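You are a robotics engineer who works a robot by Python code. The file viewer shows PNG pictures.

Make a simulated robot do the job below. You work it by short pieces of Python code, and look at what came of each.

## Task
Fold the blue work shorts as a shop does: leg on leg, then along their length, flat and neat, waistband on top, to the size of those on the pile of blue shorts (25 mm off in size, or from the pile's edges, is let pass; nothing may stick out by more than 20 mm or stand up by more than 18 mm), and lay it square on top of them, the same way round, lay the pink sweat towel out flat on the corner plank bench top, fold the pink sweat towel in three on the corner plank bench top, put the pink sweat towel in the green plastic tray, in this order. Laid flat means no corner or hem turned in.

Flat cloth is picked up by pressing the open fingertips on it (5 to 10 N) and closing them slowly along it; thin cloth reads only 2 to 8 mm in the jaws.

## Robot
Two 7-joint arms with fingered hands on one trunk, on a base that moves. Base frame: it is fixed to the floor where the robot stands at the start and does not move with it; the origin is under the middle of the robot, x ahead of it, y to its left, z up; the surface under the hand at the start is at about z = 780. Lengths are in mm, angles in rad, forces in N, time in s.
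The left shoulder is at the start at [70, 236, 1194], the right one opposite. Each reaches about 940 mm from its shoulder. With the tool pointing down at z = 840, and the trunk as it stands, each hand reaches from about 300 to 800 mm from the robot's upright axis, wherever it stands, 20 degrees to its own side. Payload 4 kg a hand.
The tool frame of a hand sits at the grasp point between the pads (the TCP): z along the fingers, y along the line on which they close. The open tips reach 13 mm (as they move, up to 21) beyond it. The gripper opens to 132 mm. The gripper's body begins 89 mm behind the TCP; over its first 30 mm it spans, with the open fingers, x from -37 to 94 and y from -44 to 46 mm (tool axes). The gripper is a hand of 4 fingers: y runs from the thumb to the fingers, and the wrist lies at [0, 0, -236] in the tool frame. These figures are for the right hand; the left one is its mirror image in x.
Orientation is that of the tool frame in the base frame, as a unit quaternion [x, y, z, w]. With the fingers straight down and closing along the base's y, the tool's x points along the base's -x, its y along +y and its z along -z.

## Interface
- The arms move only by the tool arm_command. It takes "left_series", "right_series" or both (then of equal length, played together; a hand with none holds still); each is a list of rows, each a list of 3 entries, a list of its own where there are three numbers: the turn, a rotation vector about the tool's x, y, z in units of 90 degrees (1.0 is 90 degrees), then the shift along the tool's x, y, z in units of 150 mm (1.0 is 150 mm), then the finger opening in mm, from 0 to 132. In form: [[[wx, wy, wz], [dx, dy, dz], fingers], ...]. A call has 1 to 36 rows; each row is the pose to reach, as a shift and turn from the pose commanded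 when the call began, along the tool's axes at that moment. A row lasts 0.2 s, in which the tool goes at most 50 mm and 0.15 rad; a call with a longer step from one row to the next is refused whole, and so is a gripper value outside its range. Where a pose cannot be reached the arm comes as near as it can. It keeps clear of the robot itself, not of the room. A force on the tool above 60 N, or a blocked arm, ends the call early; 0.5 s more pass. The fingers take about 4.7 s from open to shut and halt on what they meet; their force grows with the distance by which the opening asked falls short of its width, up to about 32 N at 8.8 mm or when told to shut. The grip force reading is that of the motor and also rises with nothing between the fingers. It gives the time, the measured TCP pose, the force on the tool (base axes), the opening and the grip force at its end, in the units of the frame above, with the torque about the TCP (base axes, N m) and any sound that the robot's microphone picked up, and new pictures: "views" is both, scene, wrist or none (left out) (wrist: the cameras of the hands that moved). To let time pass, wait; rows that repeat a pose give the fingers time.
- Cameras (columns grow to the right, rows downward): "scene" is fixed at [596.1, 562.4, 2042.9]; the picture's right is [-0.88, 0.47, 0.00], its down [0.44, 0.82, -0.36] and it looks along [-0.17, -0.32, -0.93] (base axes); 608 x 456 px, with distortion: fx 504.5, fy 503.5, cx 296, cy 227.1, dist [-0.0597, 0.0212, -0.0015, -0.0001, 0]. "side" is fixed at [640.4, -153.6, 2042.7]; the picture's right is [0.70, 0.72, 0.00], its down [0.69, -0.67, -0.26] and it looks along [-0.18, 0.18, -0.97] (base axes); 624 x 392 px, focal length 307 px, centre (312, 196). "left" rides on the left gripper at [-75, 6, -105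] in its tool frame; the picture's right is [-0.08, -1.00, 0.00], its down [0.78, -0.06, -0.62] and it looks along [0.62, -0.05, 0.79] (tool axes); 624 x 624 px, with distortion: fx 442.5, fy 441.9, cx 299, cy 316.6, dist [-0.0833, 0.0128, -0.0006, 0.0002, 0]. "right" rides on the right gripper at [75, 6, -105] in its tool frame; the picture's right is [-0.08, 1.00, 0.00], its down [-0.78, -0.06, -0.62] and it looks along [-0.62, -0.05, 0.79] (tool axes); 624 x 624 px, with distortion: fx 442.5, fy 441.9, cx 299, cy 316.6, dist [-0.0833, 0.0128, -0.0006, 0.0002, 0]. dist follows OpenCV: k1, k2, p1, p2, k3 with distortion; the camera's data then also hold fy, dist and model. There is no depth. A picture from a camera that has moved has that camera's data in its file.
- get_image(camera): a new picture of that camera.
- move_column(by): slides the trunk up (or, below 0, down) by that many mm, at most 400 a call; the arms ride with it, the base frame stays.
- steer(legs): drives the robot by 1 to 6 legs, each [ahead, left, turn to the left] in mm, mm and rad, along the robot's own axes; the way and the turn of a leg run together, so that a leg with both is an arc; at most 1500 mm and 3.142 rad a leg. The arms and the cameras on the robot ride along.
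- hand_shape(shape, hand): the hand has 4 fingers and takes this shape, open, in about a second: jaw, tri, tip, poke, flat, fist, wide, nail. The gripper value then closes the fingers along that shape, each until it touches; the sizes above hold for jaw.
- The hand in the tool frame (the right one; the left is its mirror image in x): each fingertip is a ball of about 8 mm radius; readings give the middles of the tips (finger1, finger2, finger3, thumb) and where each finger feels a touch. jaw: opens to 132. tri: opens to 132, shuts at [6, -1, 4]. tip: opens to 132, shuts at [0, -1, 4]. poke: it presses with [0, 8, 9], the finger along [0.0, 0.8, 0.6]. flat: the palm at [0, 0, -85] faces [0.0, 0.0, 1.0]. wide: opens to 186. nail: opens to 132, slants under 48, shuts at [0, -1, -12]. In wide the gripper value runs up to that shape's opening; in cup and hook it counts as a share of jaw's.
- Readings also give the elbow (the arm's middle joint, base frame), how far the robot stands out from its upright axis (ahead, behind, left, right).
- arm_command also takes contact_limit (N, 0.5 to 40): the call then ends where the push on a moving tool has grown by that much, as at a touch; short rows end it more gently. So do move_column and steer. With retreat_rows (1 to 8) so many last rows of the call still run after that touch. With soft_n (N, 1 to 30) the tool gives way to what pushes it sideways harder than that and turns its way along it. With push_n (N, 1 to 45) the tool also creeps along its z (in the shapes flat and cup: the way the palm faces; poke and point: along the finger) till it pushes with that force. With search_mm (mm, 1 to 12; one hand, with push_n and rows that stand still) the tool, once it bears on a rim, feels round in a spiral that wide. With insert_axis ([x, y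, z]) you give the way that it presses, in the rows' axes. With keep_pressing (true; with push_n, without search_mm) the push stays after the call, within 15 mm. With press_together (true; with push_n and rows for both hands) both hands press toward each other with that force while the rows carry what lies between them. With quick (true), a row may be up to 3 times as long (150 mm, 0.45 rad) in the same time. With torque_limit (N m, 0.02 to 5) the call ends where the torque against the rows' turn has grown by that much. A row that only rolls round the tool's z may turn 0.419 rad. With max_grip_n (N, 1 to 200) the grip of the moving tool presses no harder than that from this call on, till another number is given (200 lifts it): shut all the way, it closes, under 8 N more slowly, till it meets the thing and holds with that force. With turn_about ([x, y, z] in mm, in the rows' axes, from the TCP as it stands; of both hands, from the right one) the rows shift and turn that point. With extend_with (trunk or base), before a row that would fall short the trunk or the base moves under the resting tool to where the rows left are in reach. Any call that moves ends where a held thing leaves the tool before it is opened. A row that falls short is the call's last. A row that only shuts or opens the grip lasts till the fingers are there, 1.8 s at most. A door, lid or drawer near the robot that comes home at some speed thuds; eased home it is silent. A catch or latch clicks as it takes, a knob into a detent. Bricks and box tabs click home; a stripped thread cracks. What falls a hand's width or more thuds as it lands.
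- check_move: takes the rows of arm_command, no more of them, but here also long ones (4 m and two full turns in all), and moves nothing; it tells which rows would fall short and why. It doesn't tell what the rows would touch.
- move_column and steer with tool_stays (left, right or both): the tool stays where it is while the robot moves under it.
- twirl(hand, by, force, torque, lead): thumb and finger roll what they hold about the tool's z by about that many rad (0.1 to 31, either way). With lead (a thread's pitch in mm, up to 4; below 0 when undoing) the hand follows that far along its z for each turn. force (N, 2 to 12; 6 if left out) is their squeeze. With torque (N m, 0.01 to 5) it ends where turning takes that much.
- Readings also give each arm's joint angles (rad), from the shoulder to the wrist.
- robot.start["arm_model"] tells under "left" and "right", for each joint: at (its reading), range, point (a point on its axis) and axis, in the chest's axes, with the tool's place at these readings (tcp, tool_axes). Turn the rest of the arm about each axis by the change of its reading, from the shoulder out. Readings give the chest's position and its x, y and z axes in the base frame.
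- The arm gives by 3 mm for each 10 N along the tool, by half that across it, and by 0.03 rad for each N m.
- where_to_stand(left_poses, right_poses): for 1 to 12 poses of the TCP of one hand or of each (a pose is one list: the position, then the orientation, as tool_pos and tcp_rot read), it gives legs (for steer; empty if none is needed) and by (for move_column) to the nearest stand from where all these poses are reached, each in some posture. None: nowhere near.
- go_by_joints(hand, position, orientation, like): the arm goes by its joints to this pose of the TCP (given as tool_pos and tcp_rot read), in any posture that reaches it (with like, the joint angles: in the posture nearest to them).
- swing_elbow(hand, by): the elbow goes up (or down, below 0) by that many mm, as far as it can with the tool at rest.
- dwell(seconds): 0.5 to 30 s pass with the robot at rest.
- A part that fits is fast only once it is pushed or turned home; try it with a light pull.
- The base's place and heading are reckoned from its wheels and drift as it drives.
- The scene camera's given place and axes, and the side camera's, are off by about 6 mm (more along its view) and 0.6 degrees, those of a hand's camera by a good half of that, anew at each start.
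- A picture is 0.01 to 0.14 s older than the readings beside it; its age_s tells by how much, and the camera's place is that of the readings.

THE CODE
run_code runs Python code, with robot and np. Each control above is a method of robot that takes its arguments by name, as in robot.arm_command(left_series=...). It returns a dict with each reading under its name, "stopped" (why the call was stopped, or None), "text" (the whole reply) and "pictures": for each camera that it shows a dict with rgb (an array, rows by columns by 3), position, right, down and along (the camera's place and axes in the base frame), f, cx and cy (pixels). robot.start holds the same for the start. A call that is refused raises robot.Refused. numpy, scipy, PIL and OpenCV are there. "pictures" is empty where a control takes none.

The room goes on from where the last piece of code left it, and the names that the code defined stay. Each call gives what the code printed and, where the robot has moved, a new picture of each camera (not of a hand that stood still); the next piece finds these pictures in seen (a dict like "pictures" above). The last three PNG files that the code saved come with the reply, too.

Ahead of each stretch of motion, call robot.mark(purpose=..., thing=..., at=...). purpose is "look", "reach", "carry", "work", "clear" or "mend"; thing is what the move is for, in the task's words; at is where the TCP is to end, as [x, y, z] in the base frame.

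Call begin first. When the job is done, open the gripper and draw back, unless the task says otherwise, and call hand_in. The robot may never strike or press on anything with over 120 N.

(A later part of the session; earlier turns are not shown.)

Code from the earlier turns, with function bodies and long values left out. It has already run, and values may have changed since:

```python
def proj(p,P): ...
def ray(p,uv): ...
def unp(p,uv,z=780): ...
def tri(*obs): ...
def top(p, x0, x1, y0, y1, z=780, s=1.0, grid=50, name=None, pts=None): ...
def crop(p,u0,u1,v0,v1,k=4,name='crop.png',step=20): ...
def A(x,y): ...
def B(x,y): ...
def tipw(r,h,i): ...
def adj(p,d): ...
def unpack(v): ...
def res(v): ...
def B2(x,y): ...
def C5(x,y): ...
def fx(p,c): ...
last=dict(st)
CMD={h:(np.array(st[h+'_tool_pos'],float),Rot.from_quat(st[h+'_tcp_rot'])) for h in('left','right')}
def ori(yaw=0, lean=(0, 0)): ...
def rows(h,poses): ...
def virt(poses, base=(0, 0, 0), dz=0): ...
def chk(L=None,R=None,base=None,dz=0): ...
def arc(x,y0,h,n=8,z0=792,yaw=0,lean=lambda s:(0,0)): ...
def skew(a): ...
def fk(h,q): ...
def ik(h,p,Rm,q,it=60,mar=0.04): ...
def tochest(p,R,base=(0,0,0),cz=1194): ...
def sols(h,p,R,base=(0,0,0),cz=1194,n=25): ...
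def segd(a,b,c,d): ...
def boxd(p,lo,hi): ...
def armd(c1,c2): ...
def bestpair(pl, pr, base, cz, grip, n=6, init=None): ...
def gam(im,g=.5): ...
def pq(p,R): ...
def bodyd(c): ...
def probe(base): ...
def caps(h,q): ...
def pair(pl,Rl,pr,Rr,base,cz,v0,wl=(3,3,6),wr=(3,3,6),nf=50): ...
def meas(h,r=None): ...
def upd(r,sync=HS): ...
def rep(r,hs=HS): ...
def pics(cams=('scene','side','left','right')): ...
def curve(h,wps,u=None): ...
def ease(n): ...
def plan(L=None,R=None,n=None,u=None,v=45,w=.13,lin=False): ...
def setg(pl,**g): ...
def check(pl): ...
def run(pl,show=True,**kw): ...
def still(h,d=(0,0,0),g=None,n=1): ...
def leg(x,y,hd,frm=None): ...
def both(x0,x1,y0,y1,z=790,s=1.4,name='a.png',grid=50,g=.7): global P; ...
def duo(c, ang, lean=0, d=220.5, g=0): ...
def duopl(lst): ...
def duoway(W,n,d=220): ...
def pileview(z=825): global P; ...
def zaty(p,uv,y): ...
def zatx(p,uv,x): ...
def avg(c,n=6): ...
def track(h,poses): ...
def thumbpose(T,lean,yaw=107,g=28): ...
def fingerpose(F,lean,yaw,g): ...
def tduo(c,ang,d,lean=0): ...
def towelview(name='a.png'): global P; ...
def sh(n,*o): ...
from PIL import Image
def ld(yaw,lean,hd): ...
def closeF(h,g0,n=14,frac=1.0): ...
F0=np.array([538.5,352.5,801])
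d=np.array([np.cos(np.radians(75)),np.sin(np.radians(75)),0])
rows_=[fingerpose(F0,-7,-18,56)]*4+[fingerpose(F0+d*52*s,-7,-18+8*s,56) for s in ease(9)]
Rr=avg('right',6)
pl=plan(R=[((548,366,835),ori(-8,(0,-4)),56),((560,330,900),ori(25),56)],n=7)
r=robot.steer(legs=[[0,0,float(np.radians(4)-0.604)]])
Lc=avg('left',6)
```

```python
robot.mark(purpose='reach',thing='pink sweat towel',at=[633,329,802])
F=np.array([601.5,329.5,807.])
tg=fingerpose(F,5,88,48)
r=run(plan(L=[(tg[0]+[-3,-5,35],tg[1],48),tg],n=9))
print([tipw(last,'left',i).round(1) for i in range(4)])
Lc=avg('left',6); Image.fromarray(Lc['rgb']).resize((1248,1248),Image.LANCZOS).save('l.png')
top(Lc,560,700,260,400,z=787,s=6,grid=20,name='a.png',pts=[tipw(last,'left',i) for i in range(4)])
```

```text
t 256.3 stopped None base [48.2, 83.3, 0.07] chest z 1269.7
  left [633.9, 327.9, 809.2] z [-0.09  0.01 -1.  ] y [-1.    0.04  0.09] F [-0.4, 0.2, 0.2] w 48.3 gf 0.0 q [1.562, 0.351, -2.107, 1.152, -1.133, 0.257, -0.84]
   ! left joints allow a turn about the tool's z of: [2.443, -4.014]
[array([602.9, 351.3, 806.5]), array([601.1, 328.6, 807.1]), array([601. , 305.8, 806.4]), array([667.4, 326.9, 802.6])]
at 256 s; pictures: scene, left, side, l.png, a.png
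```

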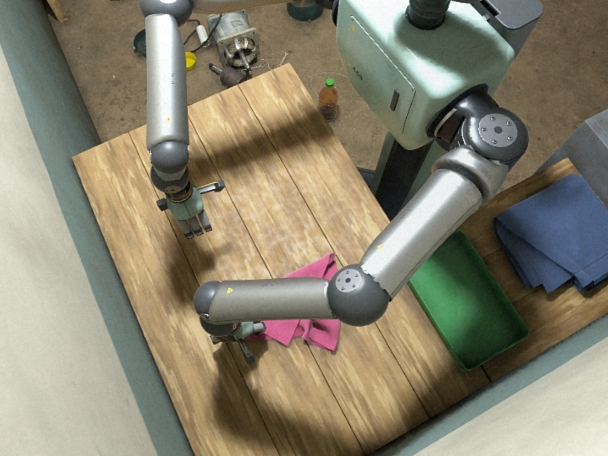

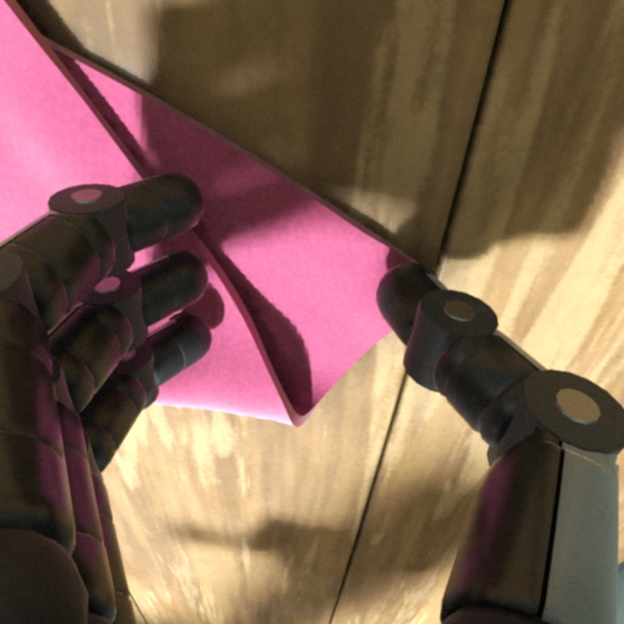

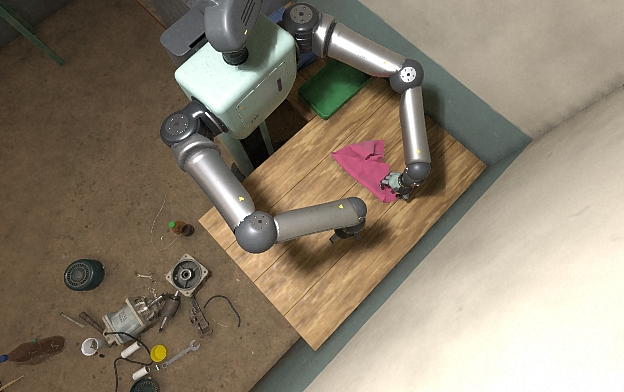

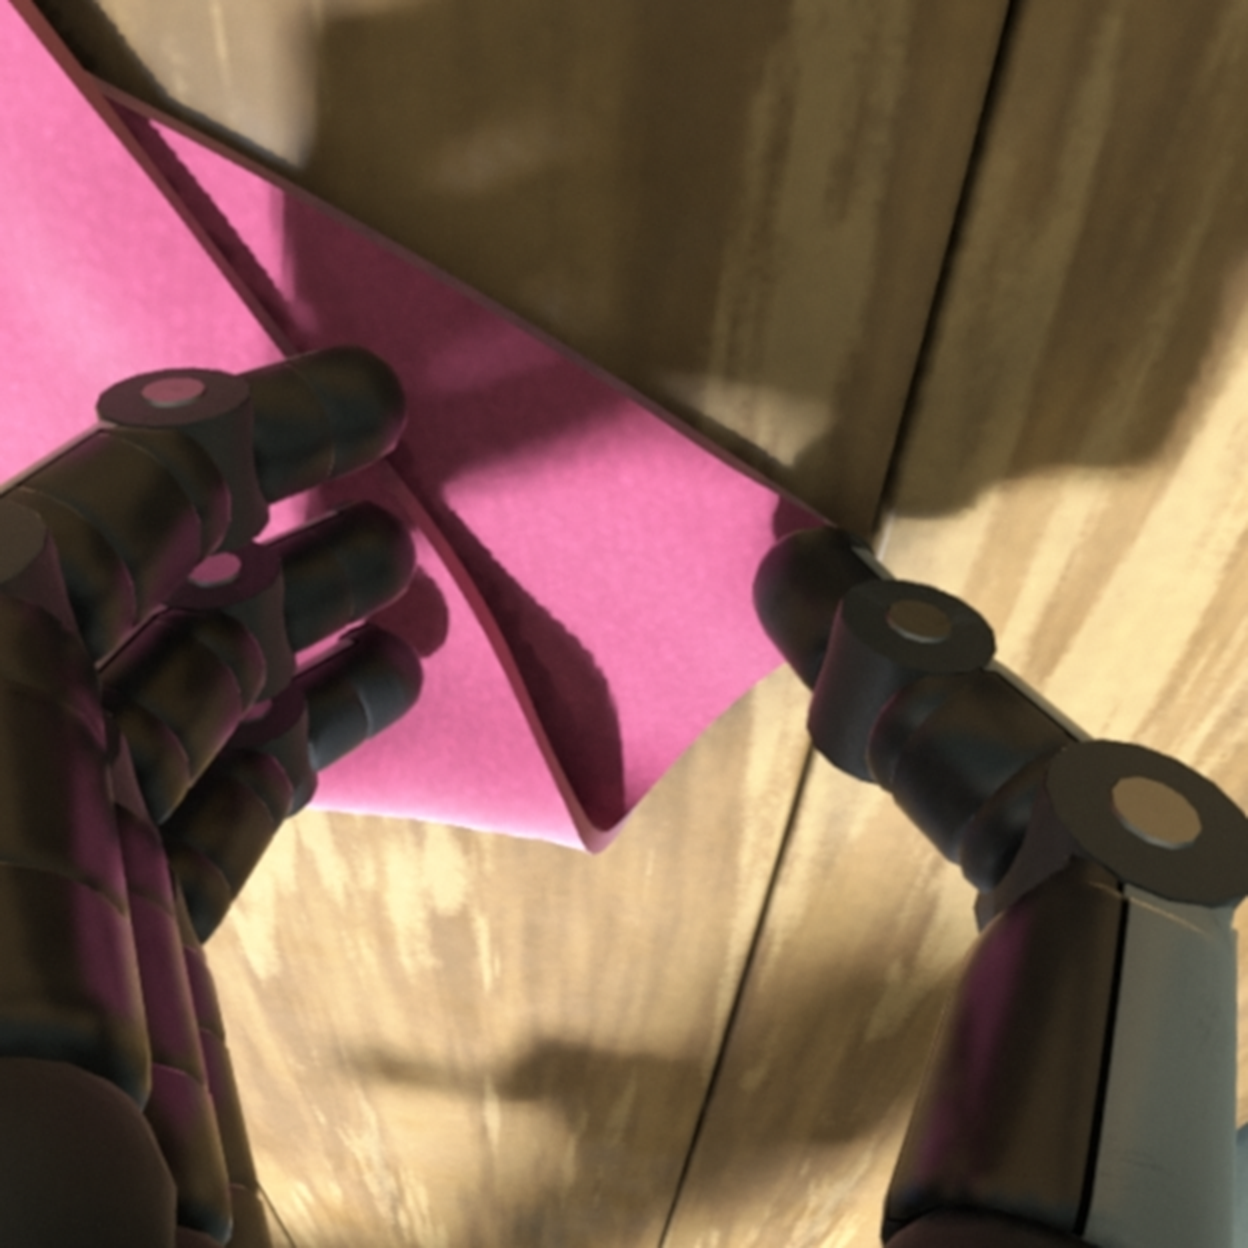

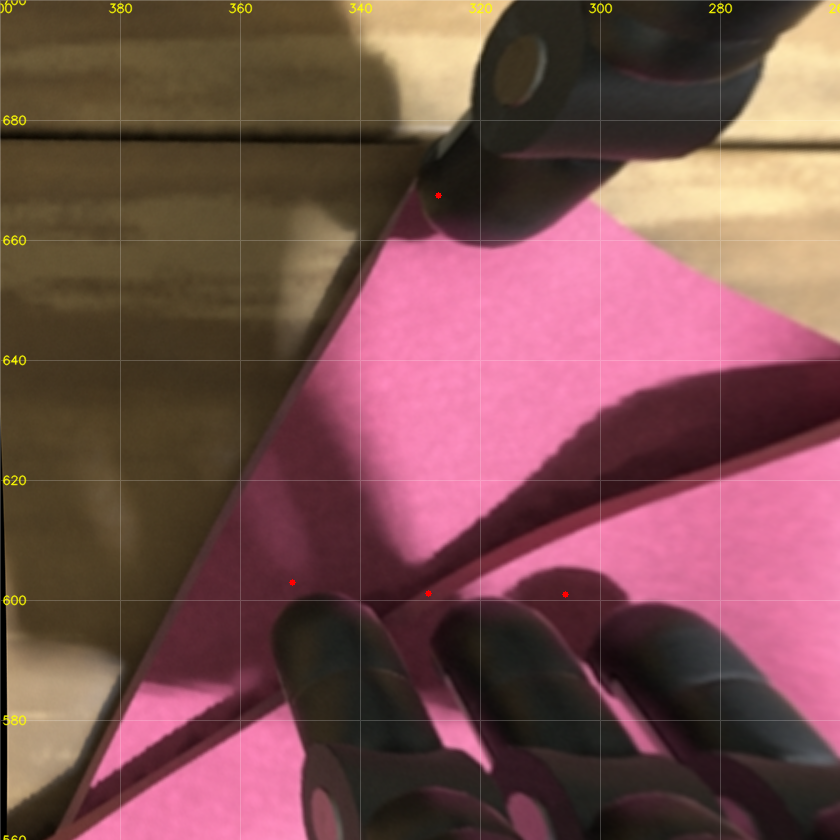

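```python
robot.mark(purpose='work',thing='pink sweat towel',at=[609,327,800])
p,R=CMD['left']; p1=p+[-0.8,-2,-3]
y=R.apply([0,1,0]); y[2]=0
seq=[(p1,R,48)]*6+[(p1+y*(48-g)/2,R,float(g)) for g in np.linspace(48,0,14)[1:]]
seq+=[seq[-1]]*3
r=run({'left':seq},push_n=8,max_grip_n=24)
print([tipw(last,'left',i).round(1) for i in range(4)])
Image.fromarray(gam(avg('left')['rgb'],.8)).resize((1248,1248),Image.LANCZOS).save('l.png')
```

```text
t 260.9 stopped None base [48.2, 83.3, 0.07] chest z 1269.5
  left [609.7, 326.7, 798.7] z [-0.08  0.   -1.  ] y [-1.    0.04  0.08] F [2.0, 0.0, 6.8] w 8.8 gf 23.9 q [1.548, 0.408, -2.091, 1.269, -1.117, 0.187, -0.789]
   ! left_mean force: [2.14, 0.09, 7.69]
   ! right_mean force: [-0.67, 0.1, 0.15]
   ! left joints allow a turn about the tool's z of: [2.443, -4.014]
[array([605.5, 349.4, 797.2]), array([596.4, 327.7, 796.3]), array([600.9, 303.6, 796.1]), array([616.7, 326.3, 798.2])]
at 261 s; pictures: scene, left, side, l.png
```

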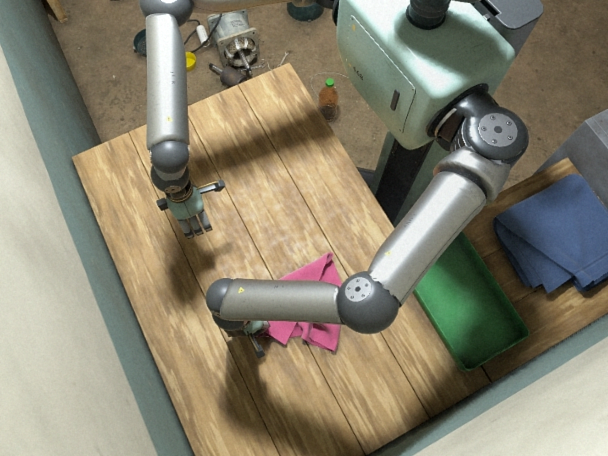

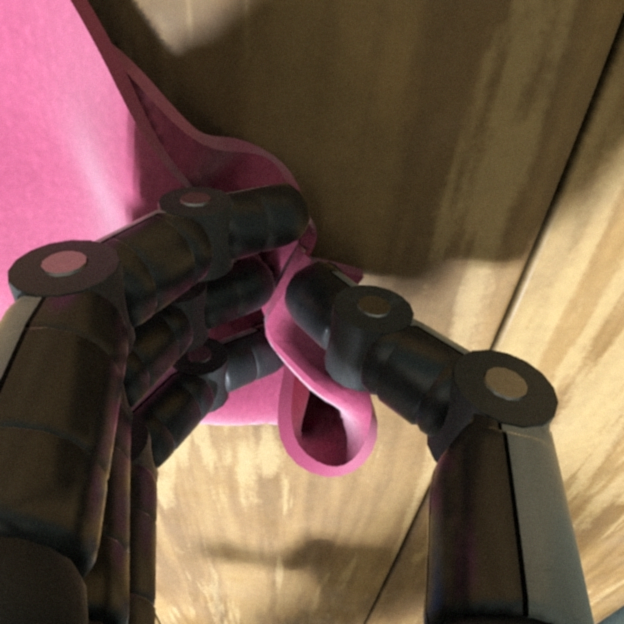

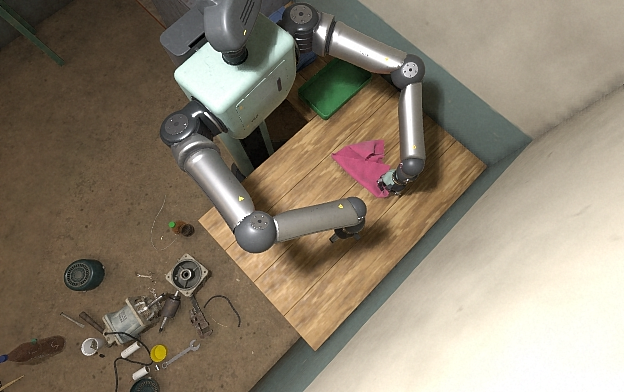

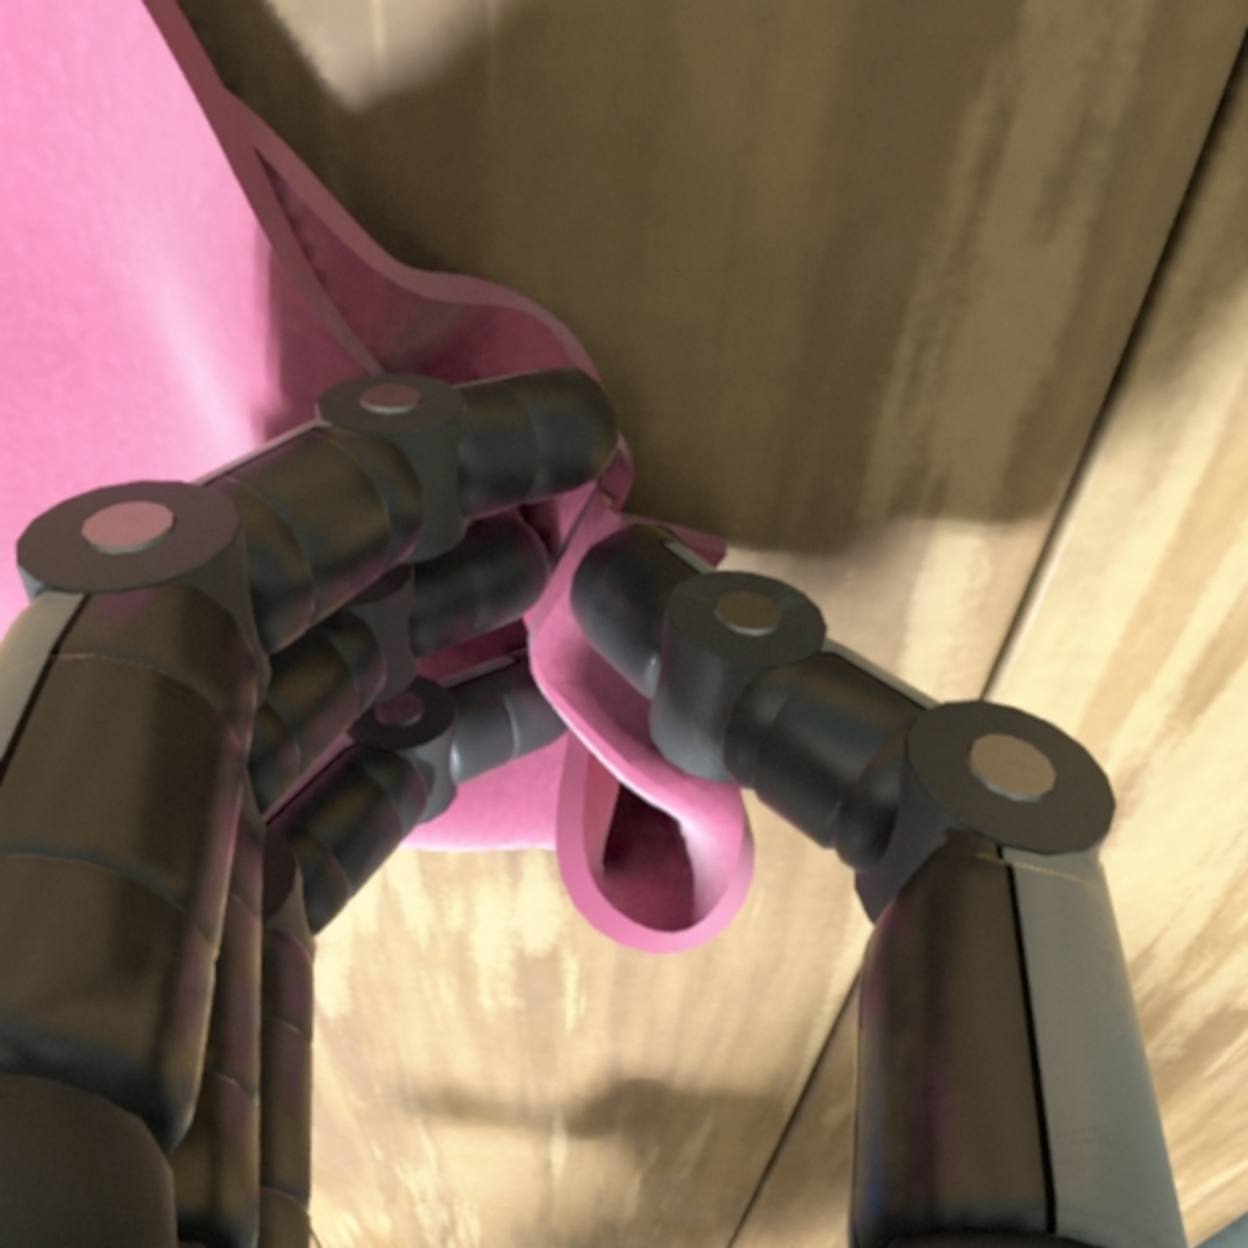

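```python
robot.mark(purpose='carry',thing='pink sweat towel',at=[520,310,1200])
pl=plan(L=[((606,328,850),ori(90,(-2,0)),0),((570,330,1020),ori(92,(8,0)),0),((520,310,1200),ori(94,(20,0)),0)],R=[((570,10,960),ori(60,(0,15)),70),((520,20,1030),ori(94,(0,35)),80)],n=20)
print(len(pl['left']),check(pl))
if 'every row' in check(pl):
    r=run(pl)
    C=avg('scene');S=avg('side');Rr=avg('right');Lc=avg('left')
    Image.fromarray(gam(Rr['rgb'],.9)).resize((1248,1248),Image.LANCZOS).save('r.png')
    Image.fromarray(gam(Lc['rgb'],.9)).resize((936,936),Image.LANCZOS).save('l.png')
    a=crop(C,220,360,220,360,k=6,name=None,step=10); b=crop(S,320,425,110,215,k=8,name=None,step=10)
    Image.fromarray(np.hstack([a,b])).save('a.png')
```

```text
20 every row is in reach
t 266.0 stopped None base [48.2, 83.3, 0.07] chest z 1269.9
  left [518.8, 310.3, 1196.8] z [ 0.34  0.   -0.94] y [-0.94 -0.07 -0.34] F [-0.7, 0.5, -1.4] w 4.4 gf 23.8 q [2.567, 0.737, -2.021, 2.178, -1.283, 0.391, -0.176]
  right [519.2, 19.3, 1030.0] z [ 0.    0.57 -0.82] y [-1.   -0.05 -0.04] F [-0.4, -0.1, -0.3] w 78.9 gf 0.0 q [2.051, 0.944, -2.119, 2.154, -0.693, 0.312, -0.269]
   ! left joints allow a turn about the tool's z of: [2.793, -3.142]
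   ! right joints allow a turn about the tool's z of: [3.316, -2.793]
at 271 s; pictures: scene, right, left, side, r.png, l.png, a.png
```

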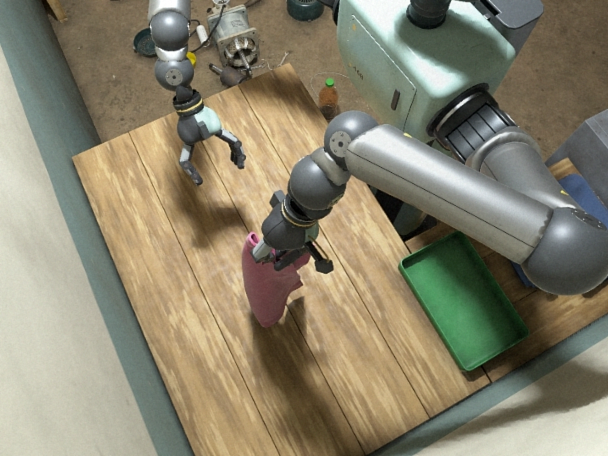

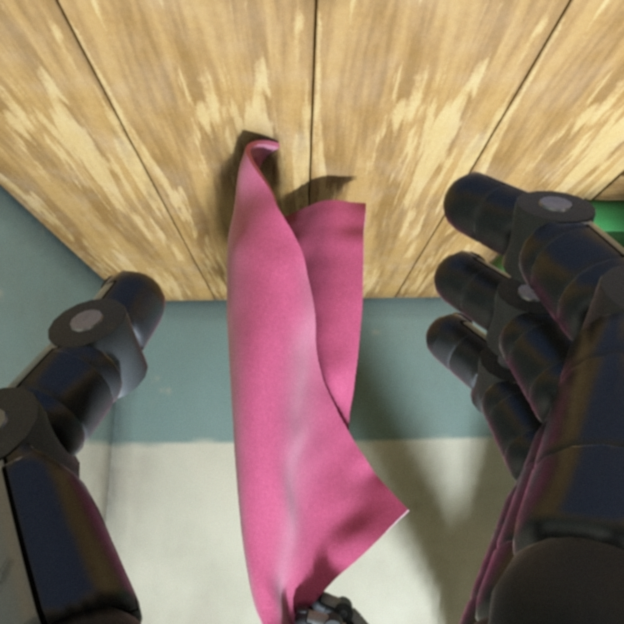

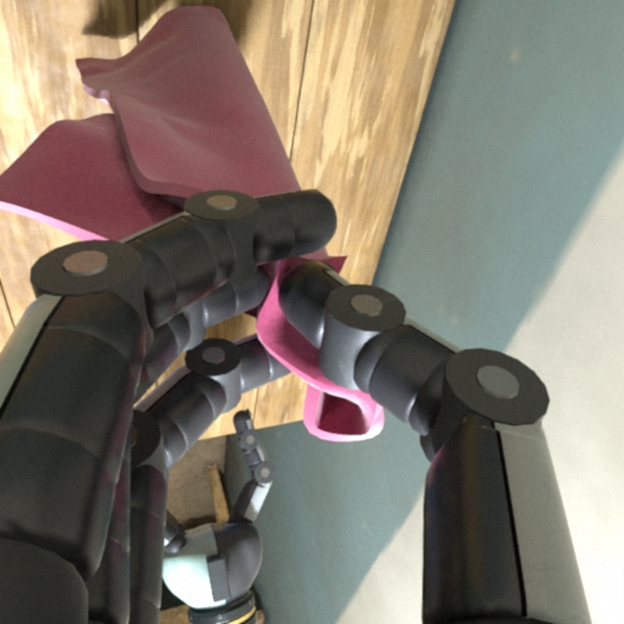

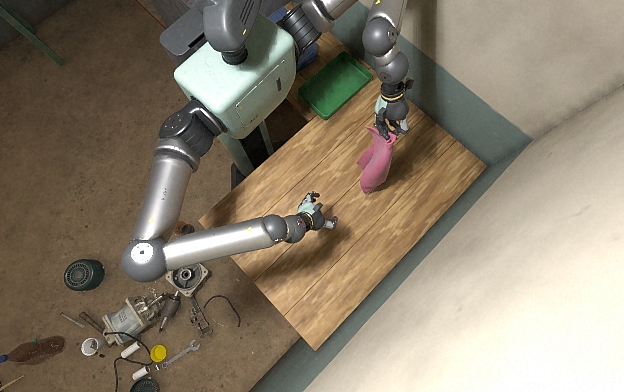

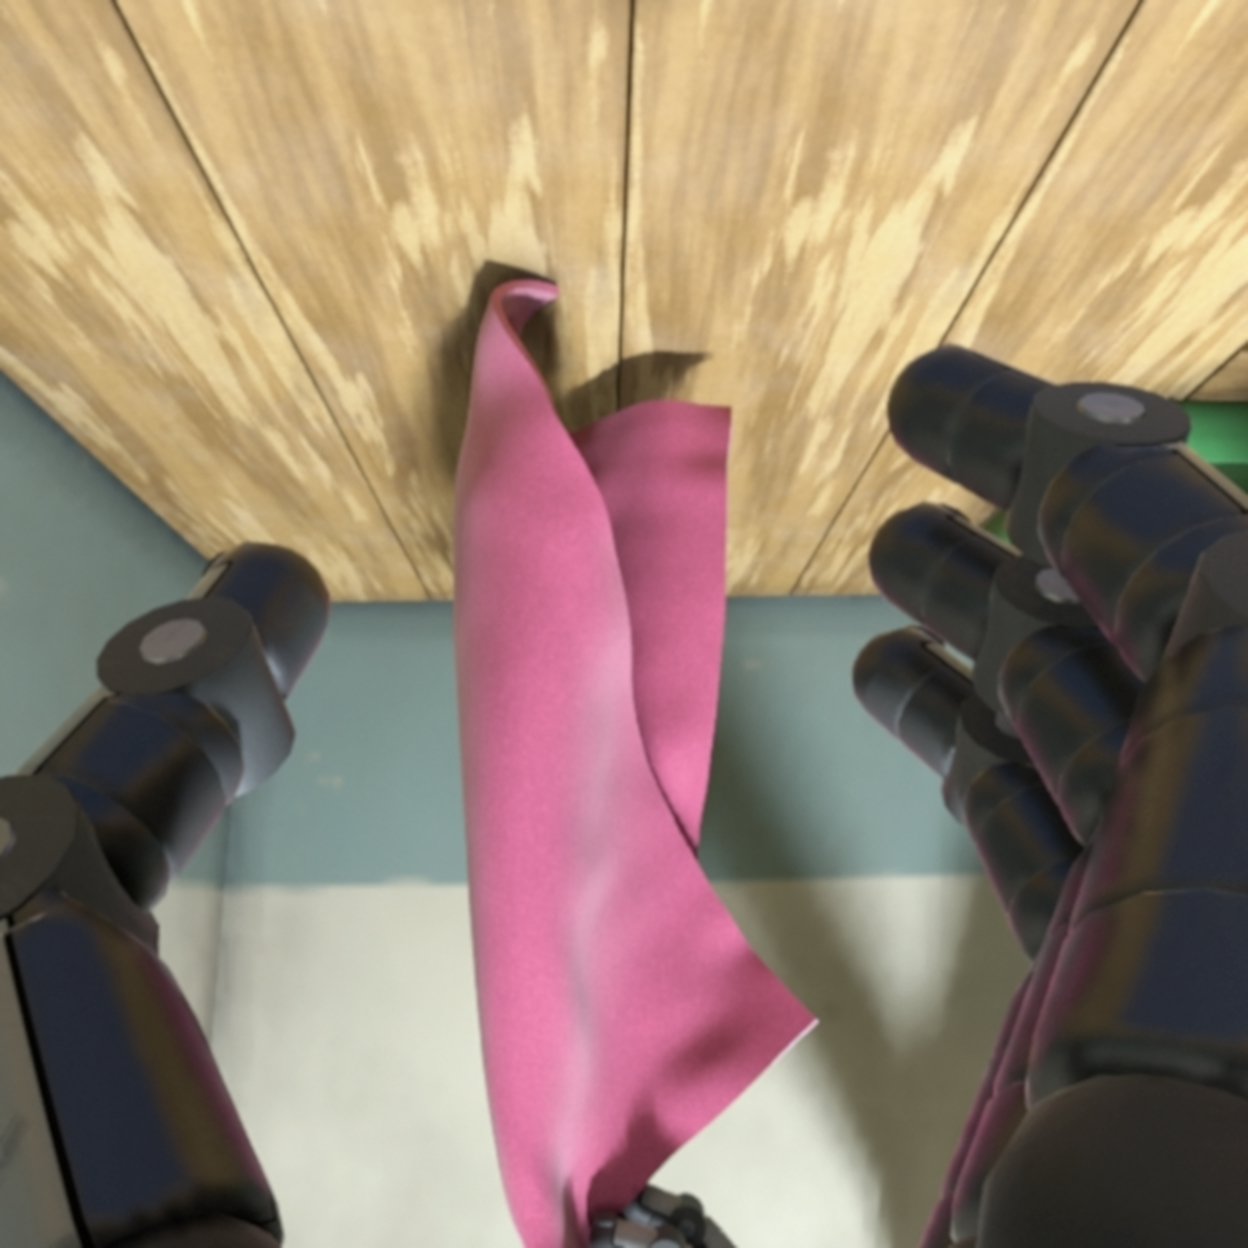

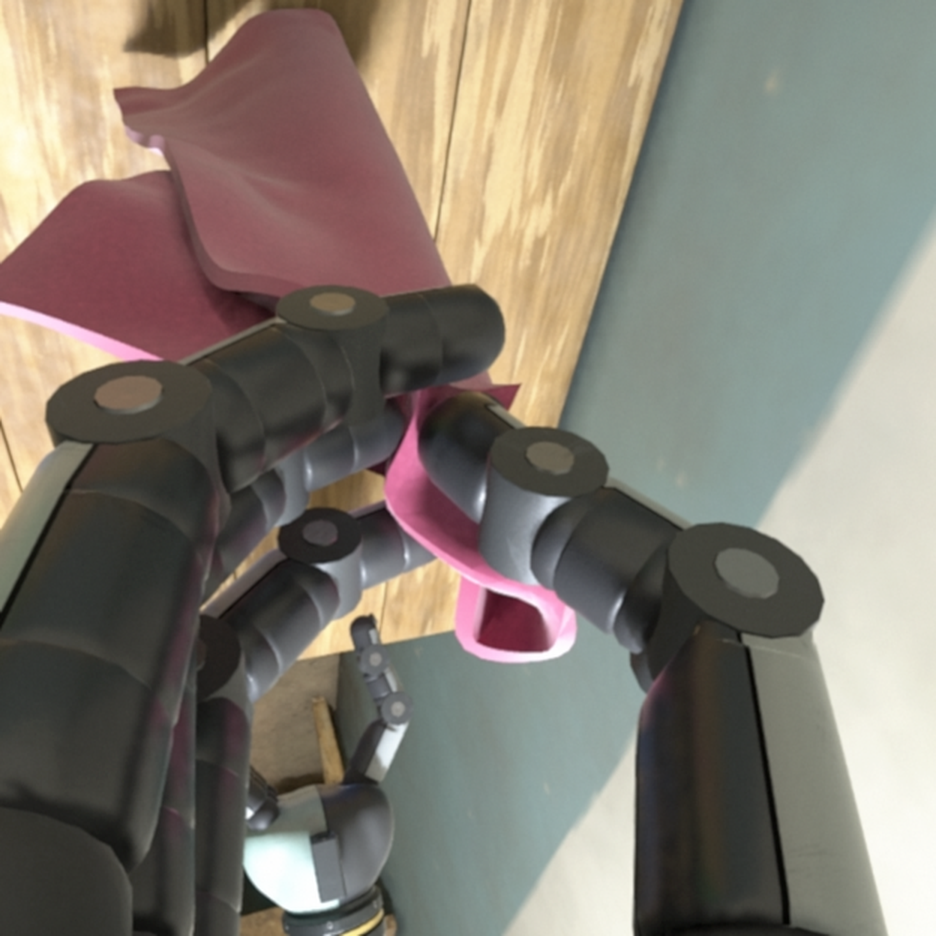

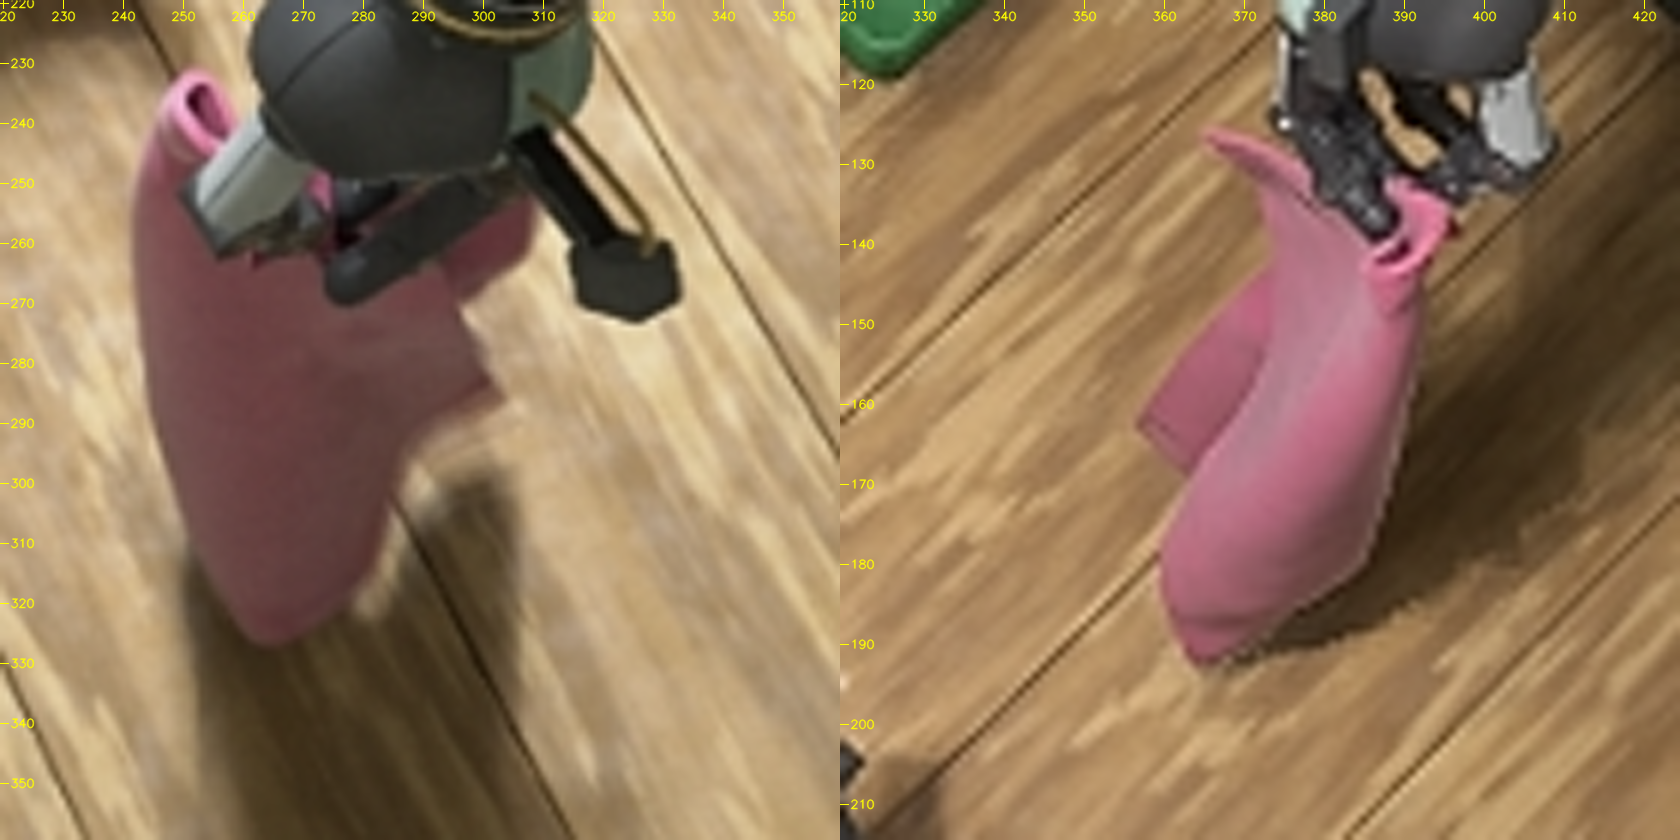

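```python
Rr=avg('right');Lc=avg('left');S=avg('side');C=avg('scene')
E,e=tri((Rr,(409,510.5)),(S,(364.7,126.5)));print(E.round(),e)
print(tri((Rr,(409,510.5)),(Lc,(-6,196))))
print(tri((Rr,(409,510.5)),(Lc,(-6,196)),(S,(364.7,126.5))))
print('K',tri((Rr,(365,204)),(S,(356.5,162.5)),(Lc,(76,60)),(C,(304,286))))
print('proj E',proj(Lc,E),proj(C,E))
Image.fromarray(gam(crop(Rr,220,440,380,624,k=5,name=None),1.1)).save('a.png')
Image.fromarray(gam(crop(Lc,0,300,0,300,k=4,name=None),.8)).save('b.png')
print(Rr['position'],Lc['position'])
```

```text
[ 426.  307. 1126.] [1.4, 1.4]
(array([ 428.32676447,  311.3582008 , 1125.41639267]), [2.4, 2.4])
(array([ 426.77008782,  309.10005658, 1124.19233295]), [1.8, 4.1, 3.5])
K (array([444.88325646, 309.21706287, 824.71894338]), [6.4, 1.8, 2.3, 4.1])
proj E [-18.16419964 211.95926742] [312.56783635 243.47077693]
[ 518.8 -101.8 1074. ] [ 473.1  383.8 1290.5]
at 271 s; pictures: a.png, b.png
```

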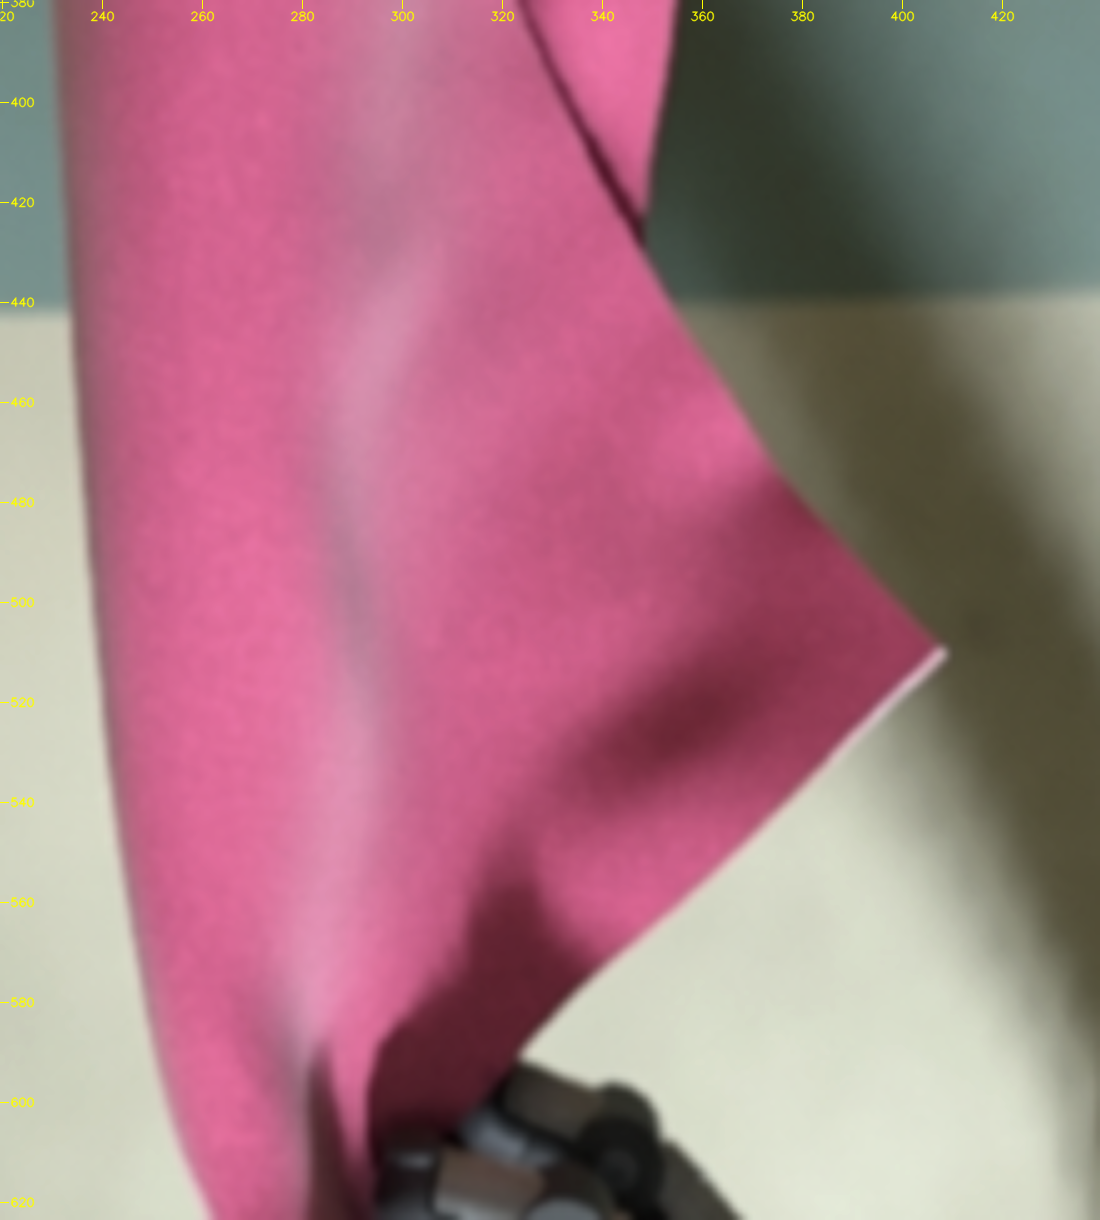

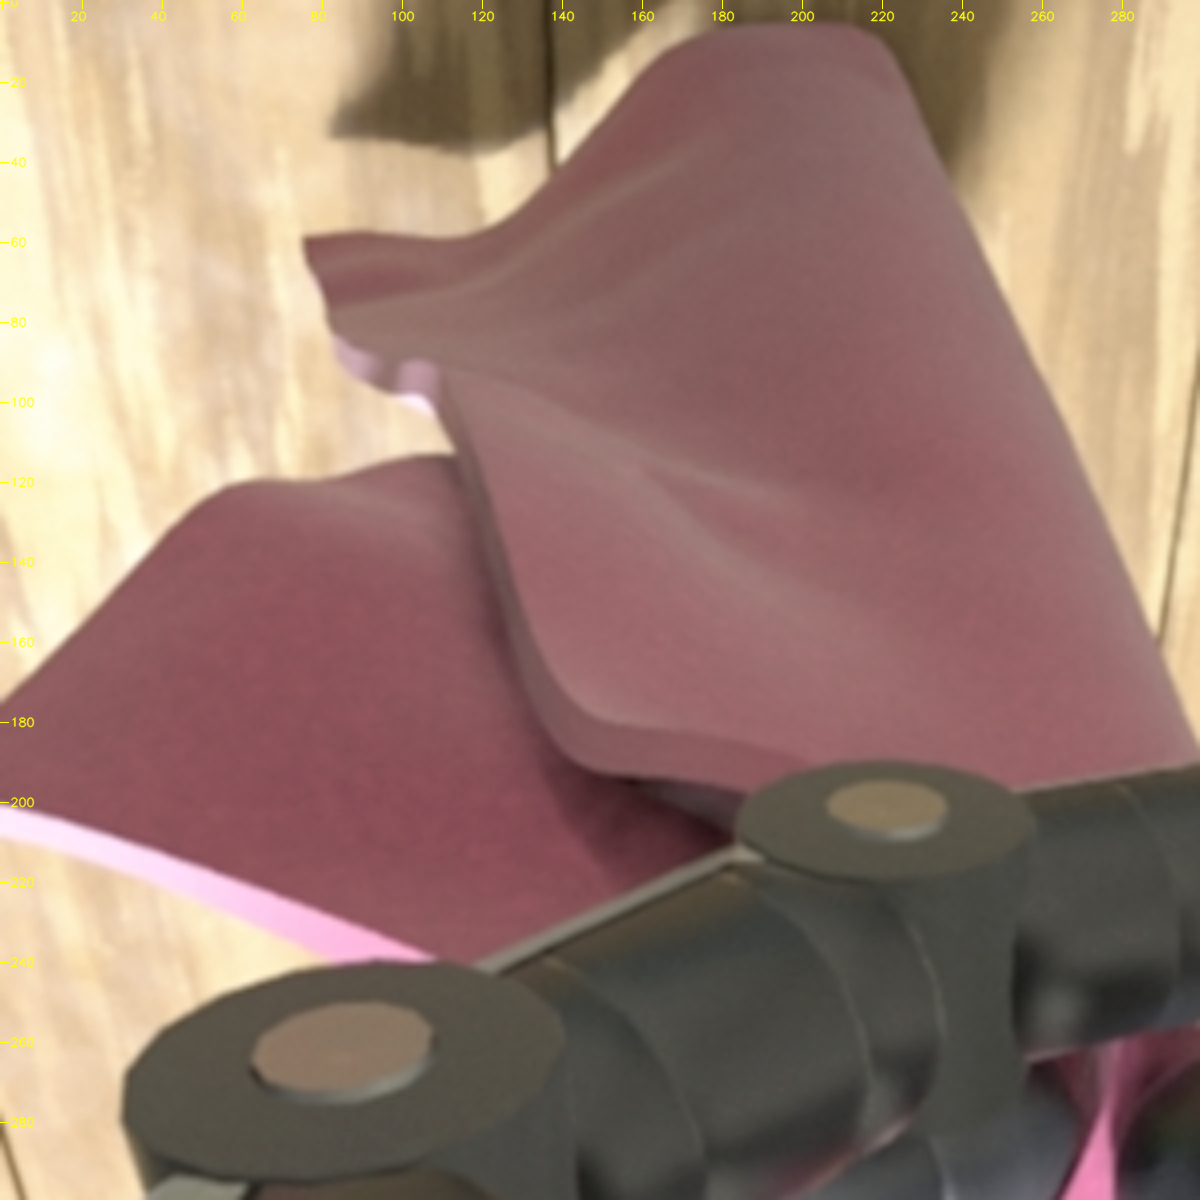

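```python
robot.mark(purpose='reach',thing='pink sweat towel',at=[470,135,1170])
RL=ori(154,(14,-6)); RR=ld(60,52,60)
pre=np.array([497,185,1125.])-RR.apply([0,0,75])
pl=plan(L=[((545,268,1205),RL,0)],R=[(pre,RR,60)],n=14)
print(pre,len(pl['left']),check(pl))
if 'every row' in check(pl):
    r=run(pl)
    C=avg('scene');S=avg('side');Rr=avg('right');Lc=avg('left')
    Image.fromarray(gam(Rr['rgb'],.9)).resize((1248,1248),Image.LANCZOS).save('r.png')
    Image.fromarray(gam(Lc['rgb'],.9)).resize((936,936),Image.LANCZOS).save('l.png')
    a=crop(C,200,340,160,300,k=6,name=None,step=10); b=crop(S,320,425,110,215,k=8,name=None,step=10)
    Image.fromarray(np.hstack([a,b])).save('a.png')
```

```text
[ 467.44959674  133.81720017 1171.17461065] 14 right hand would fall short: row 14 (row 14: joint 4, 5 at its end (1 is at the shoulder); short by 8.0 mm and 0.035 rad; the last pose is in reach with the trunk moved by -50.0 mm; with extend_with the robot looks for a place from which the rows are in reach)
at 271 s; pictures: scene, side
```

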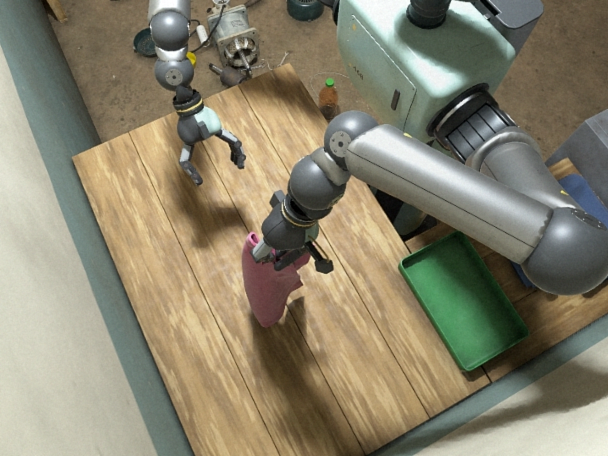

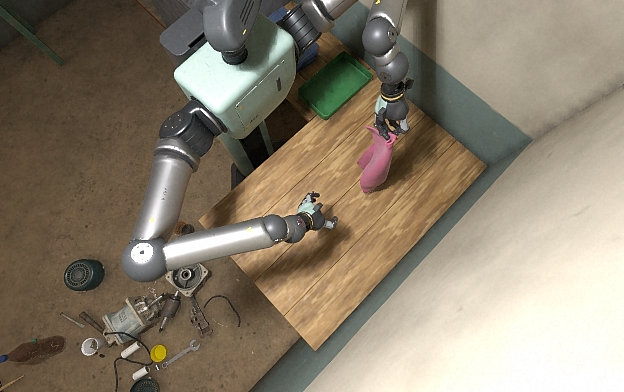

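```python
robot.mark(purpose='reach',thing='pink sweat towel',at=[550,125,1170])
RL=ori(158,(14,-6)); RR=ld(64,48,64)
pre=np.array([577,175,1125.])-RR.apply([0,0,75])
pl=plan(L=[((620,260,1205),RL,0)],R=[(pre,RR,60)],n=14)
print(pre,len(pl['left']),check(pl))
if 'every row' in check(pl):
    r=run(pl)
    C=avg('scene');S=avg('side');Rr=avg('right');Lc=avg('left')
    Image.fromarray(gam(Rr['rgb'],.9)).resize((1248,1248),Image.LANCZOS).save('r.png')
    Image.fromarray(gam(Lc['rgb'],.9)).resize((936,936),Image.LANCZOS).save('l.png')
    a=crop(C,160,300,160,300,k=6,name=None,step=10); b=crop(S,335,440,130,235,k=8,name=None,step=10)
    Image.fromarray(np.hstack([a,b])).save('a.png')
```

```text
[ 552.5670063   124.90493915 1175.18479548] 14 every row is in reach
t 274.0 stopped None base [48.2, 83.3, 0.07] chest z 1270.0
  left [618.6, 260.5, 1202.1] z [ 0.24 -0.1  -0.97] y [-0.37 -0.93  0.  ] F [-0.9, 1.0, -0.8] w 2.7 gf 24.0 q [2.351, 0.515, -1.981, 1.688, -1.267, 0.496, 0.73]
  right [551.1, 124.2, 1175.6] z [ 0.33  0.67 -0.67] y [-0.9   0.44  0.  ] F [-0.4, -0.3, 0.0] w 60.9 gf 0.1 q [2.178, 0.805, -1.876, 2.243, -0.656, 0.024, 0.541]
   ! left joints allow a turn about the tool's z of: [4.014, -2.269]
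   ! right joints allow a turn about the tool's z of: [2.443, -3.665]
at 276 s; pictures: scene, right, left, side, r.png, l.png, a.png
```

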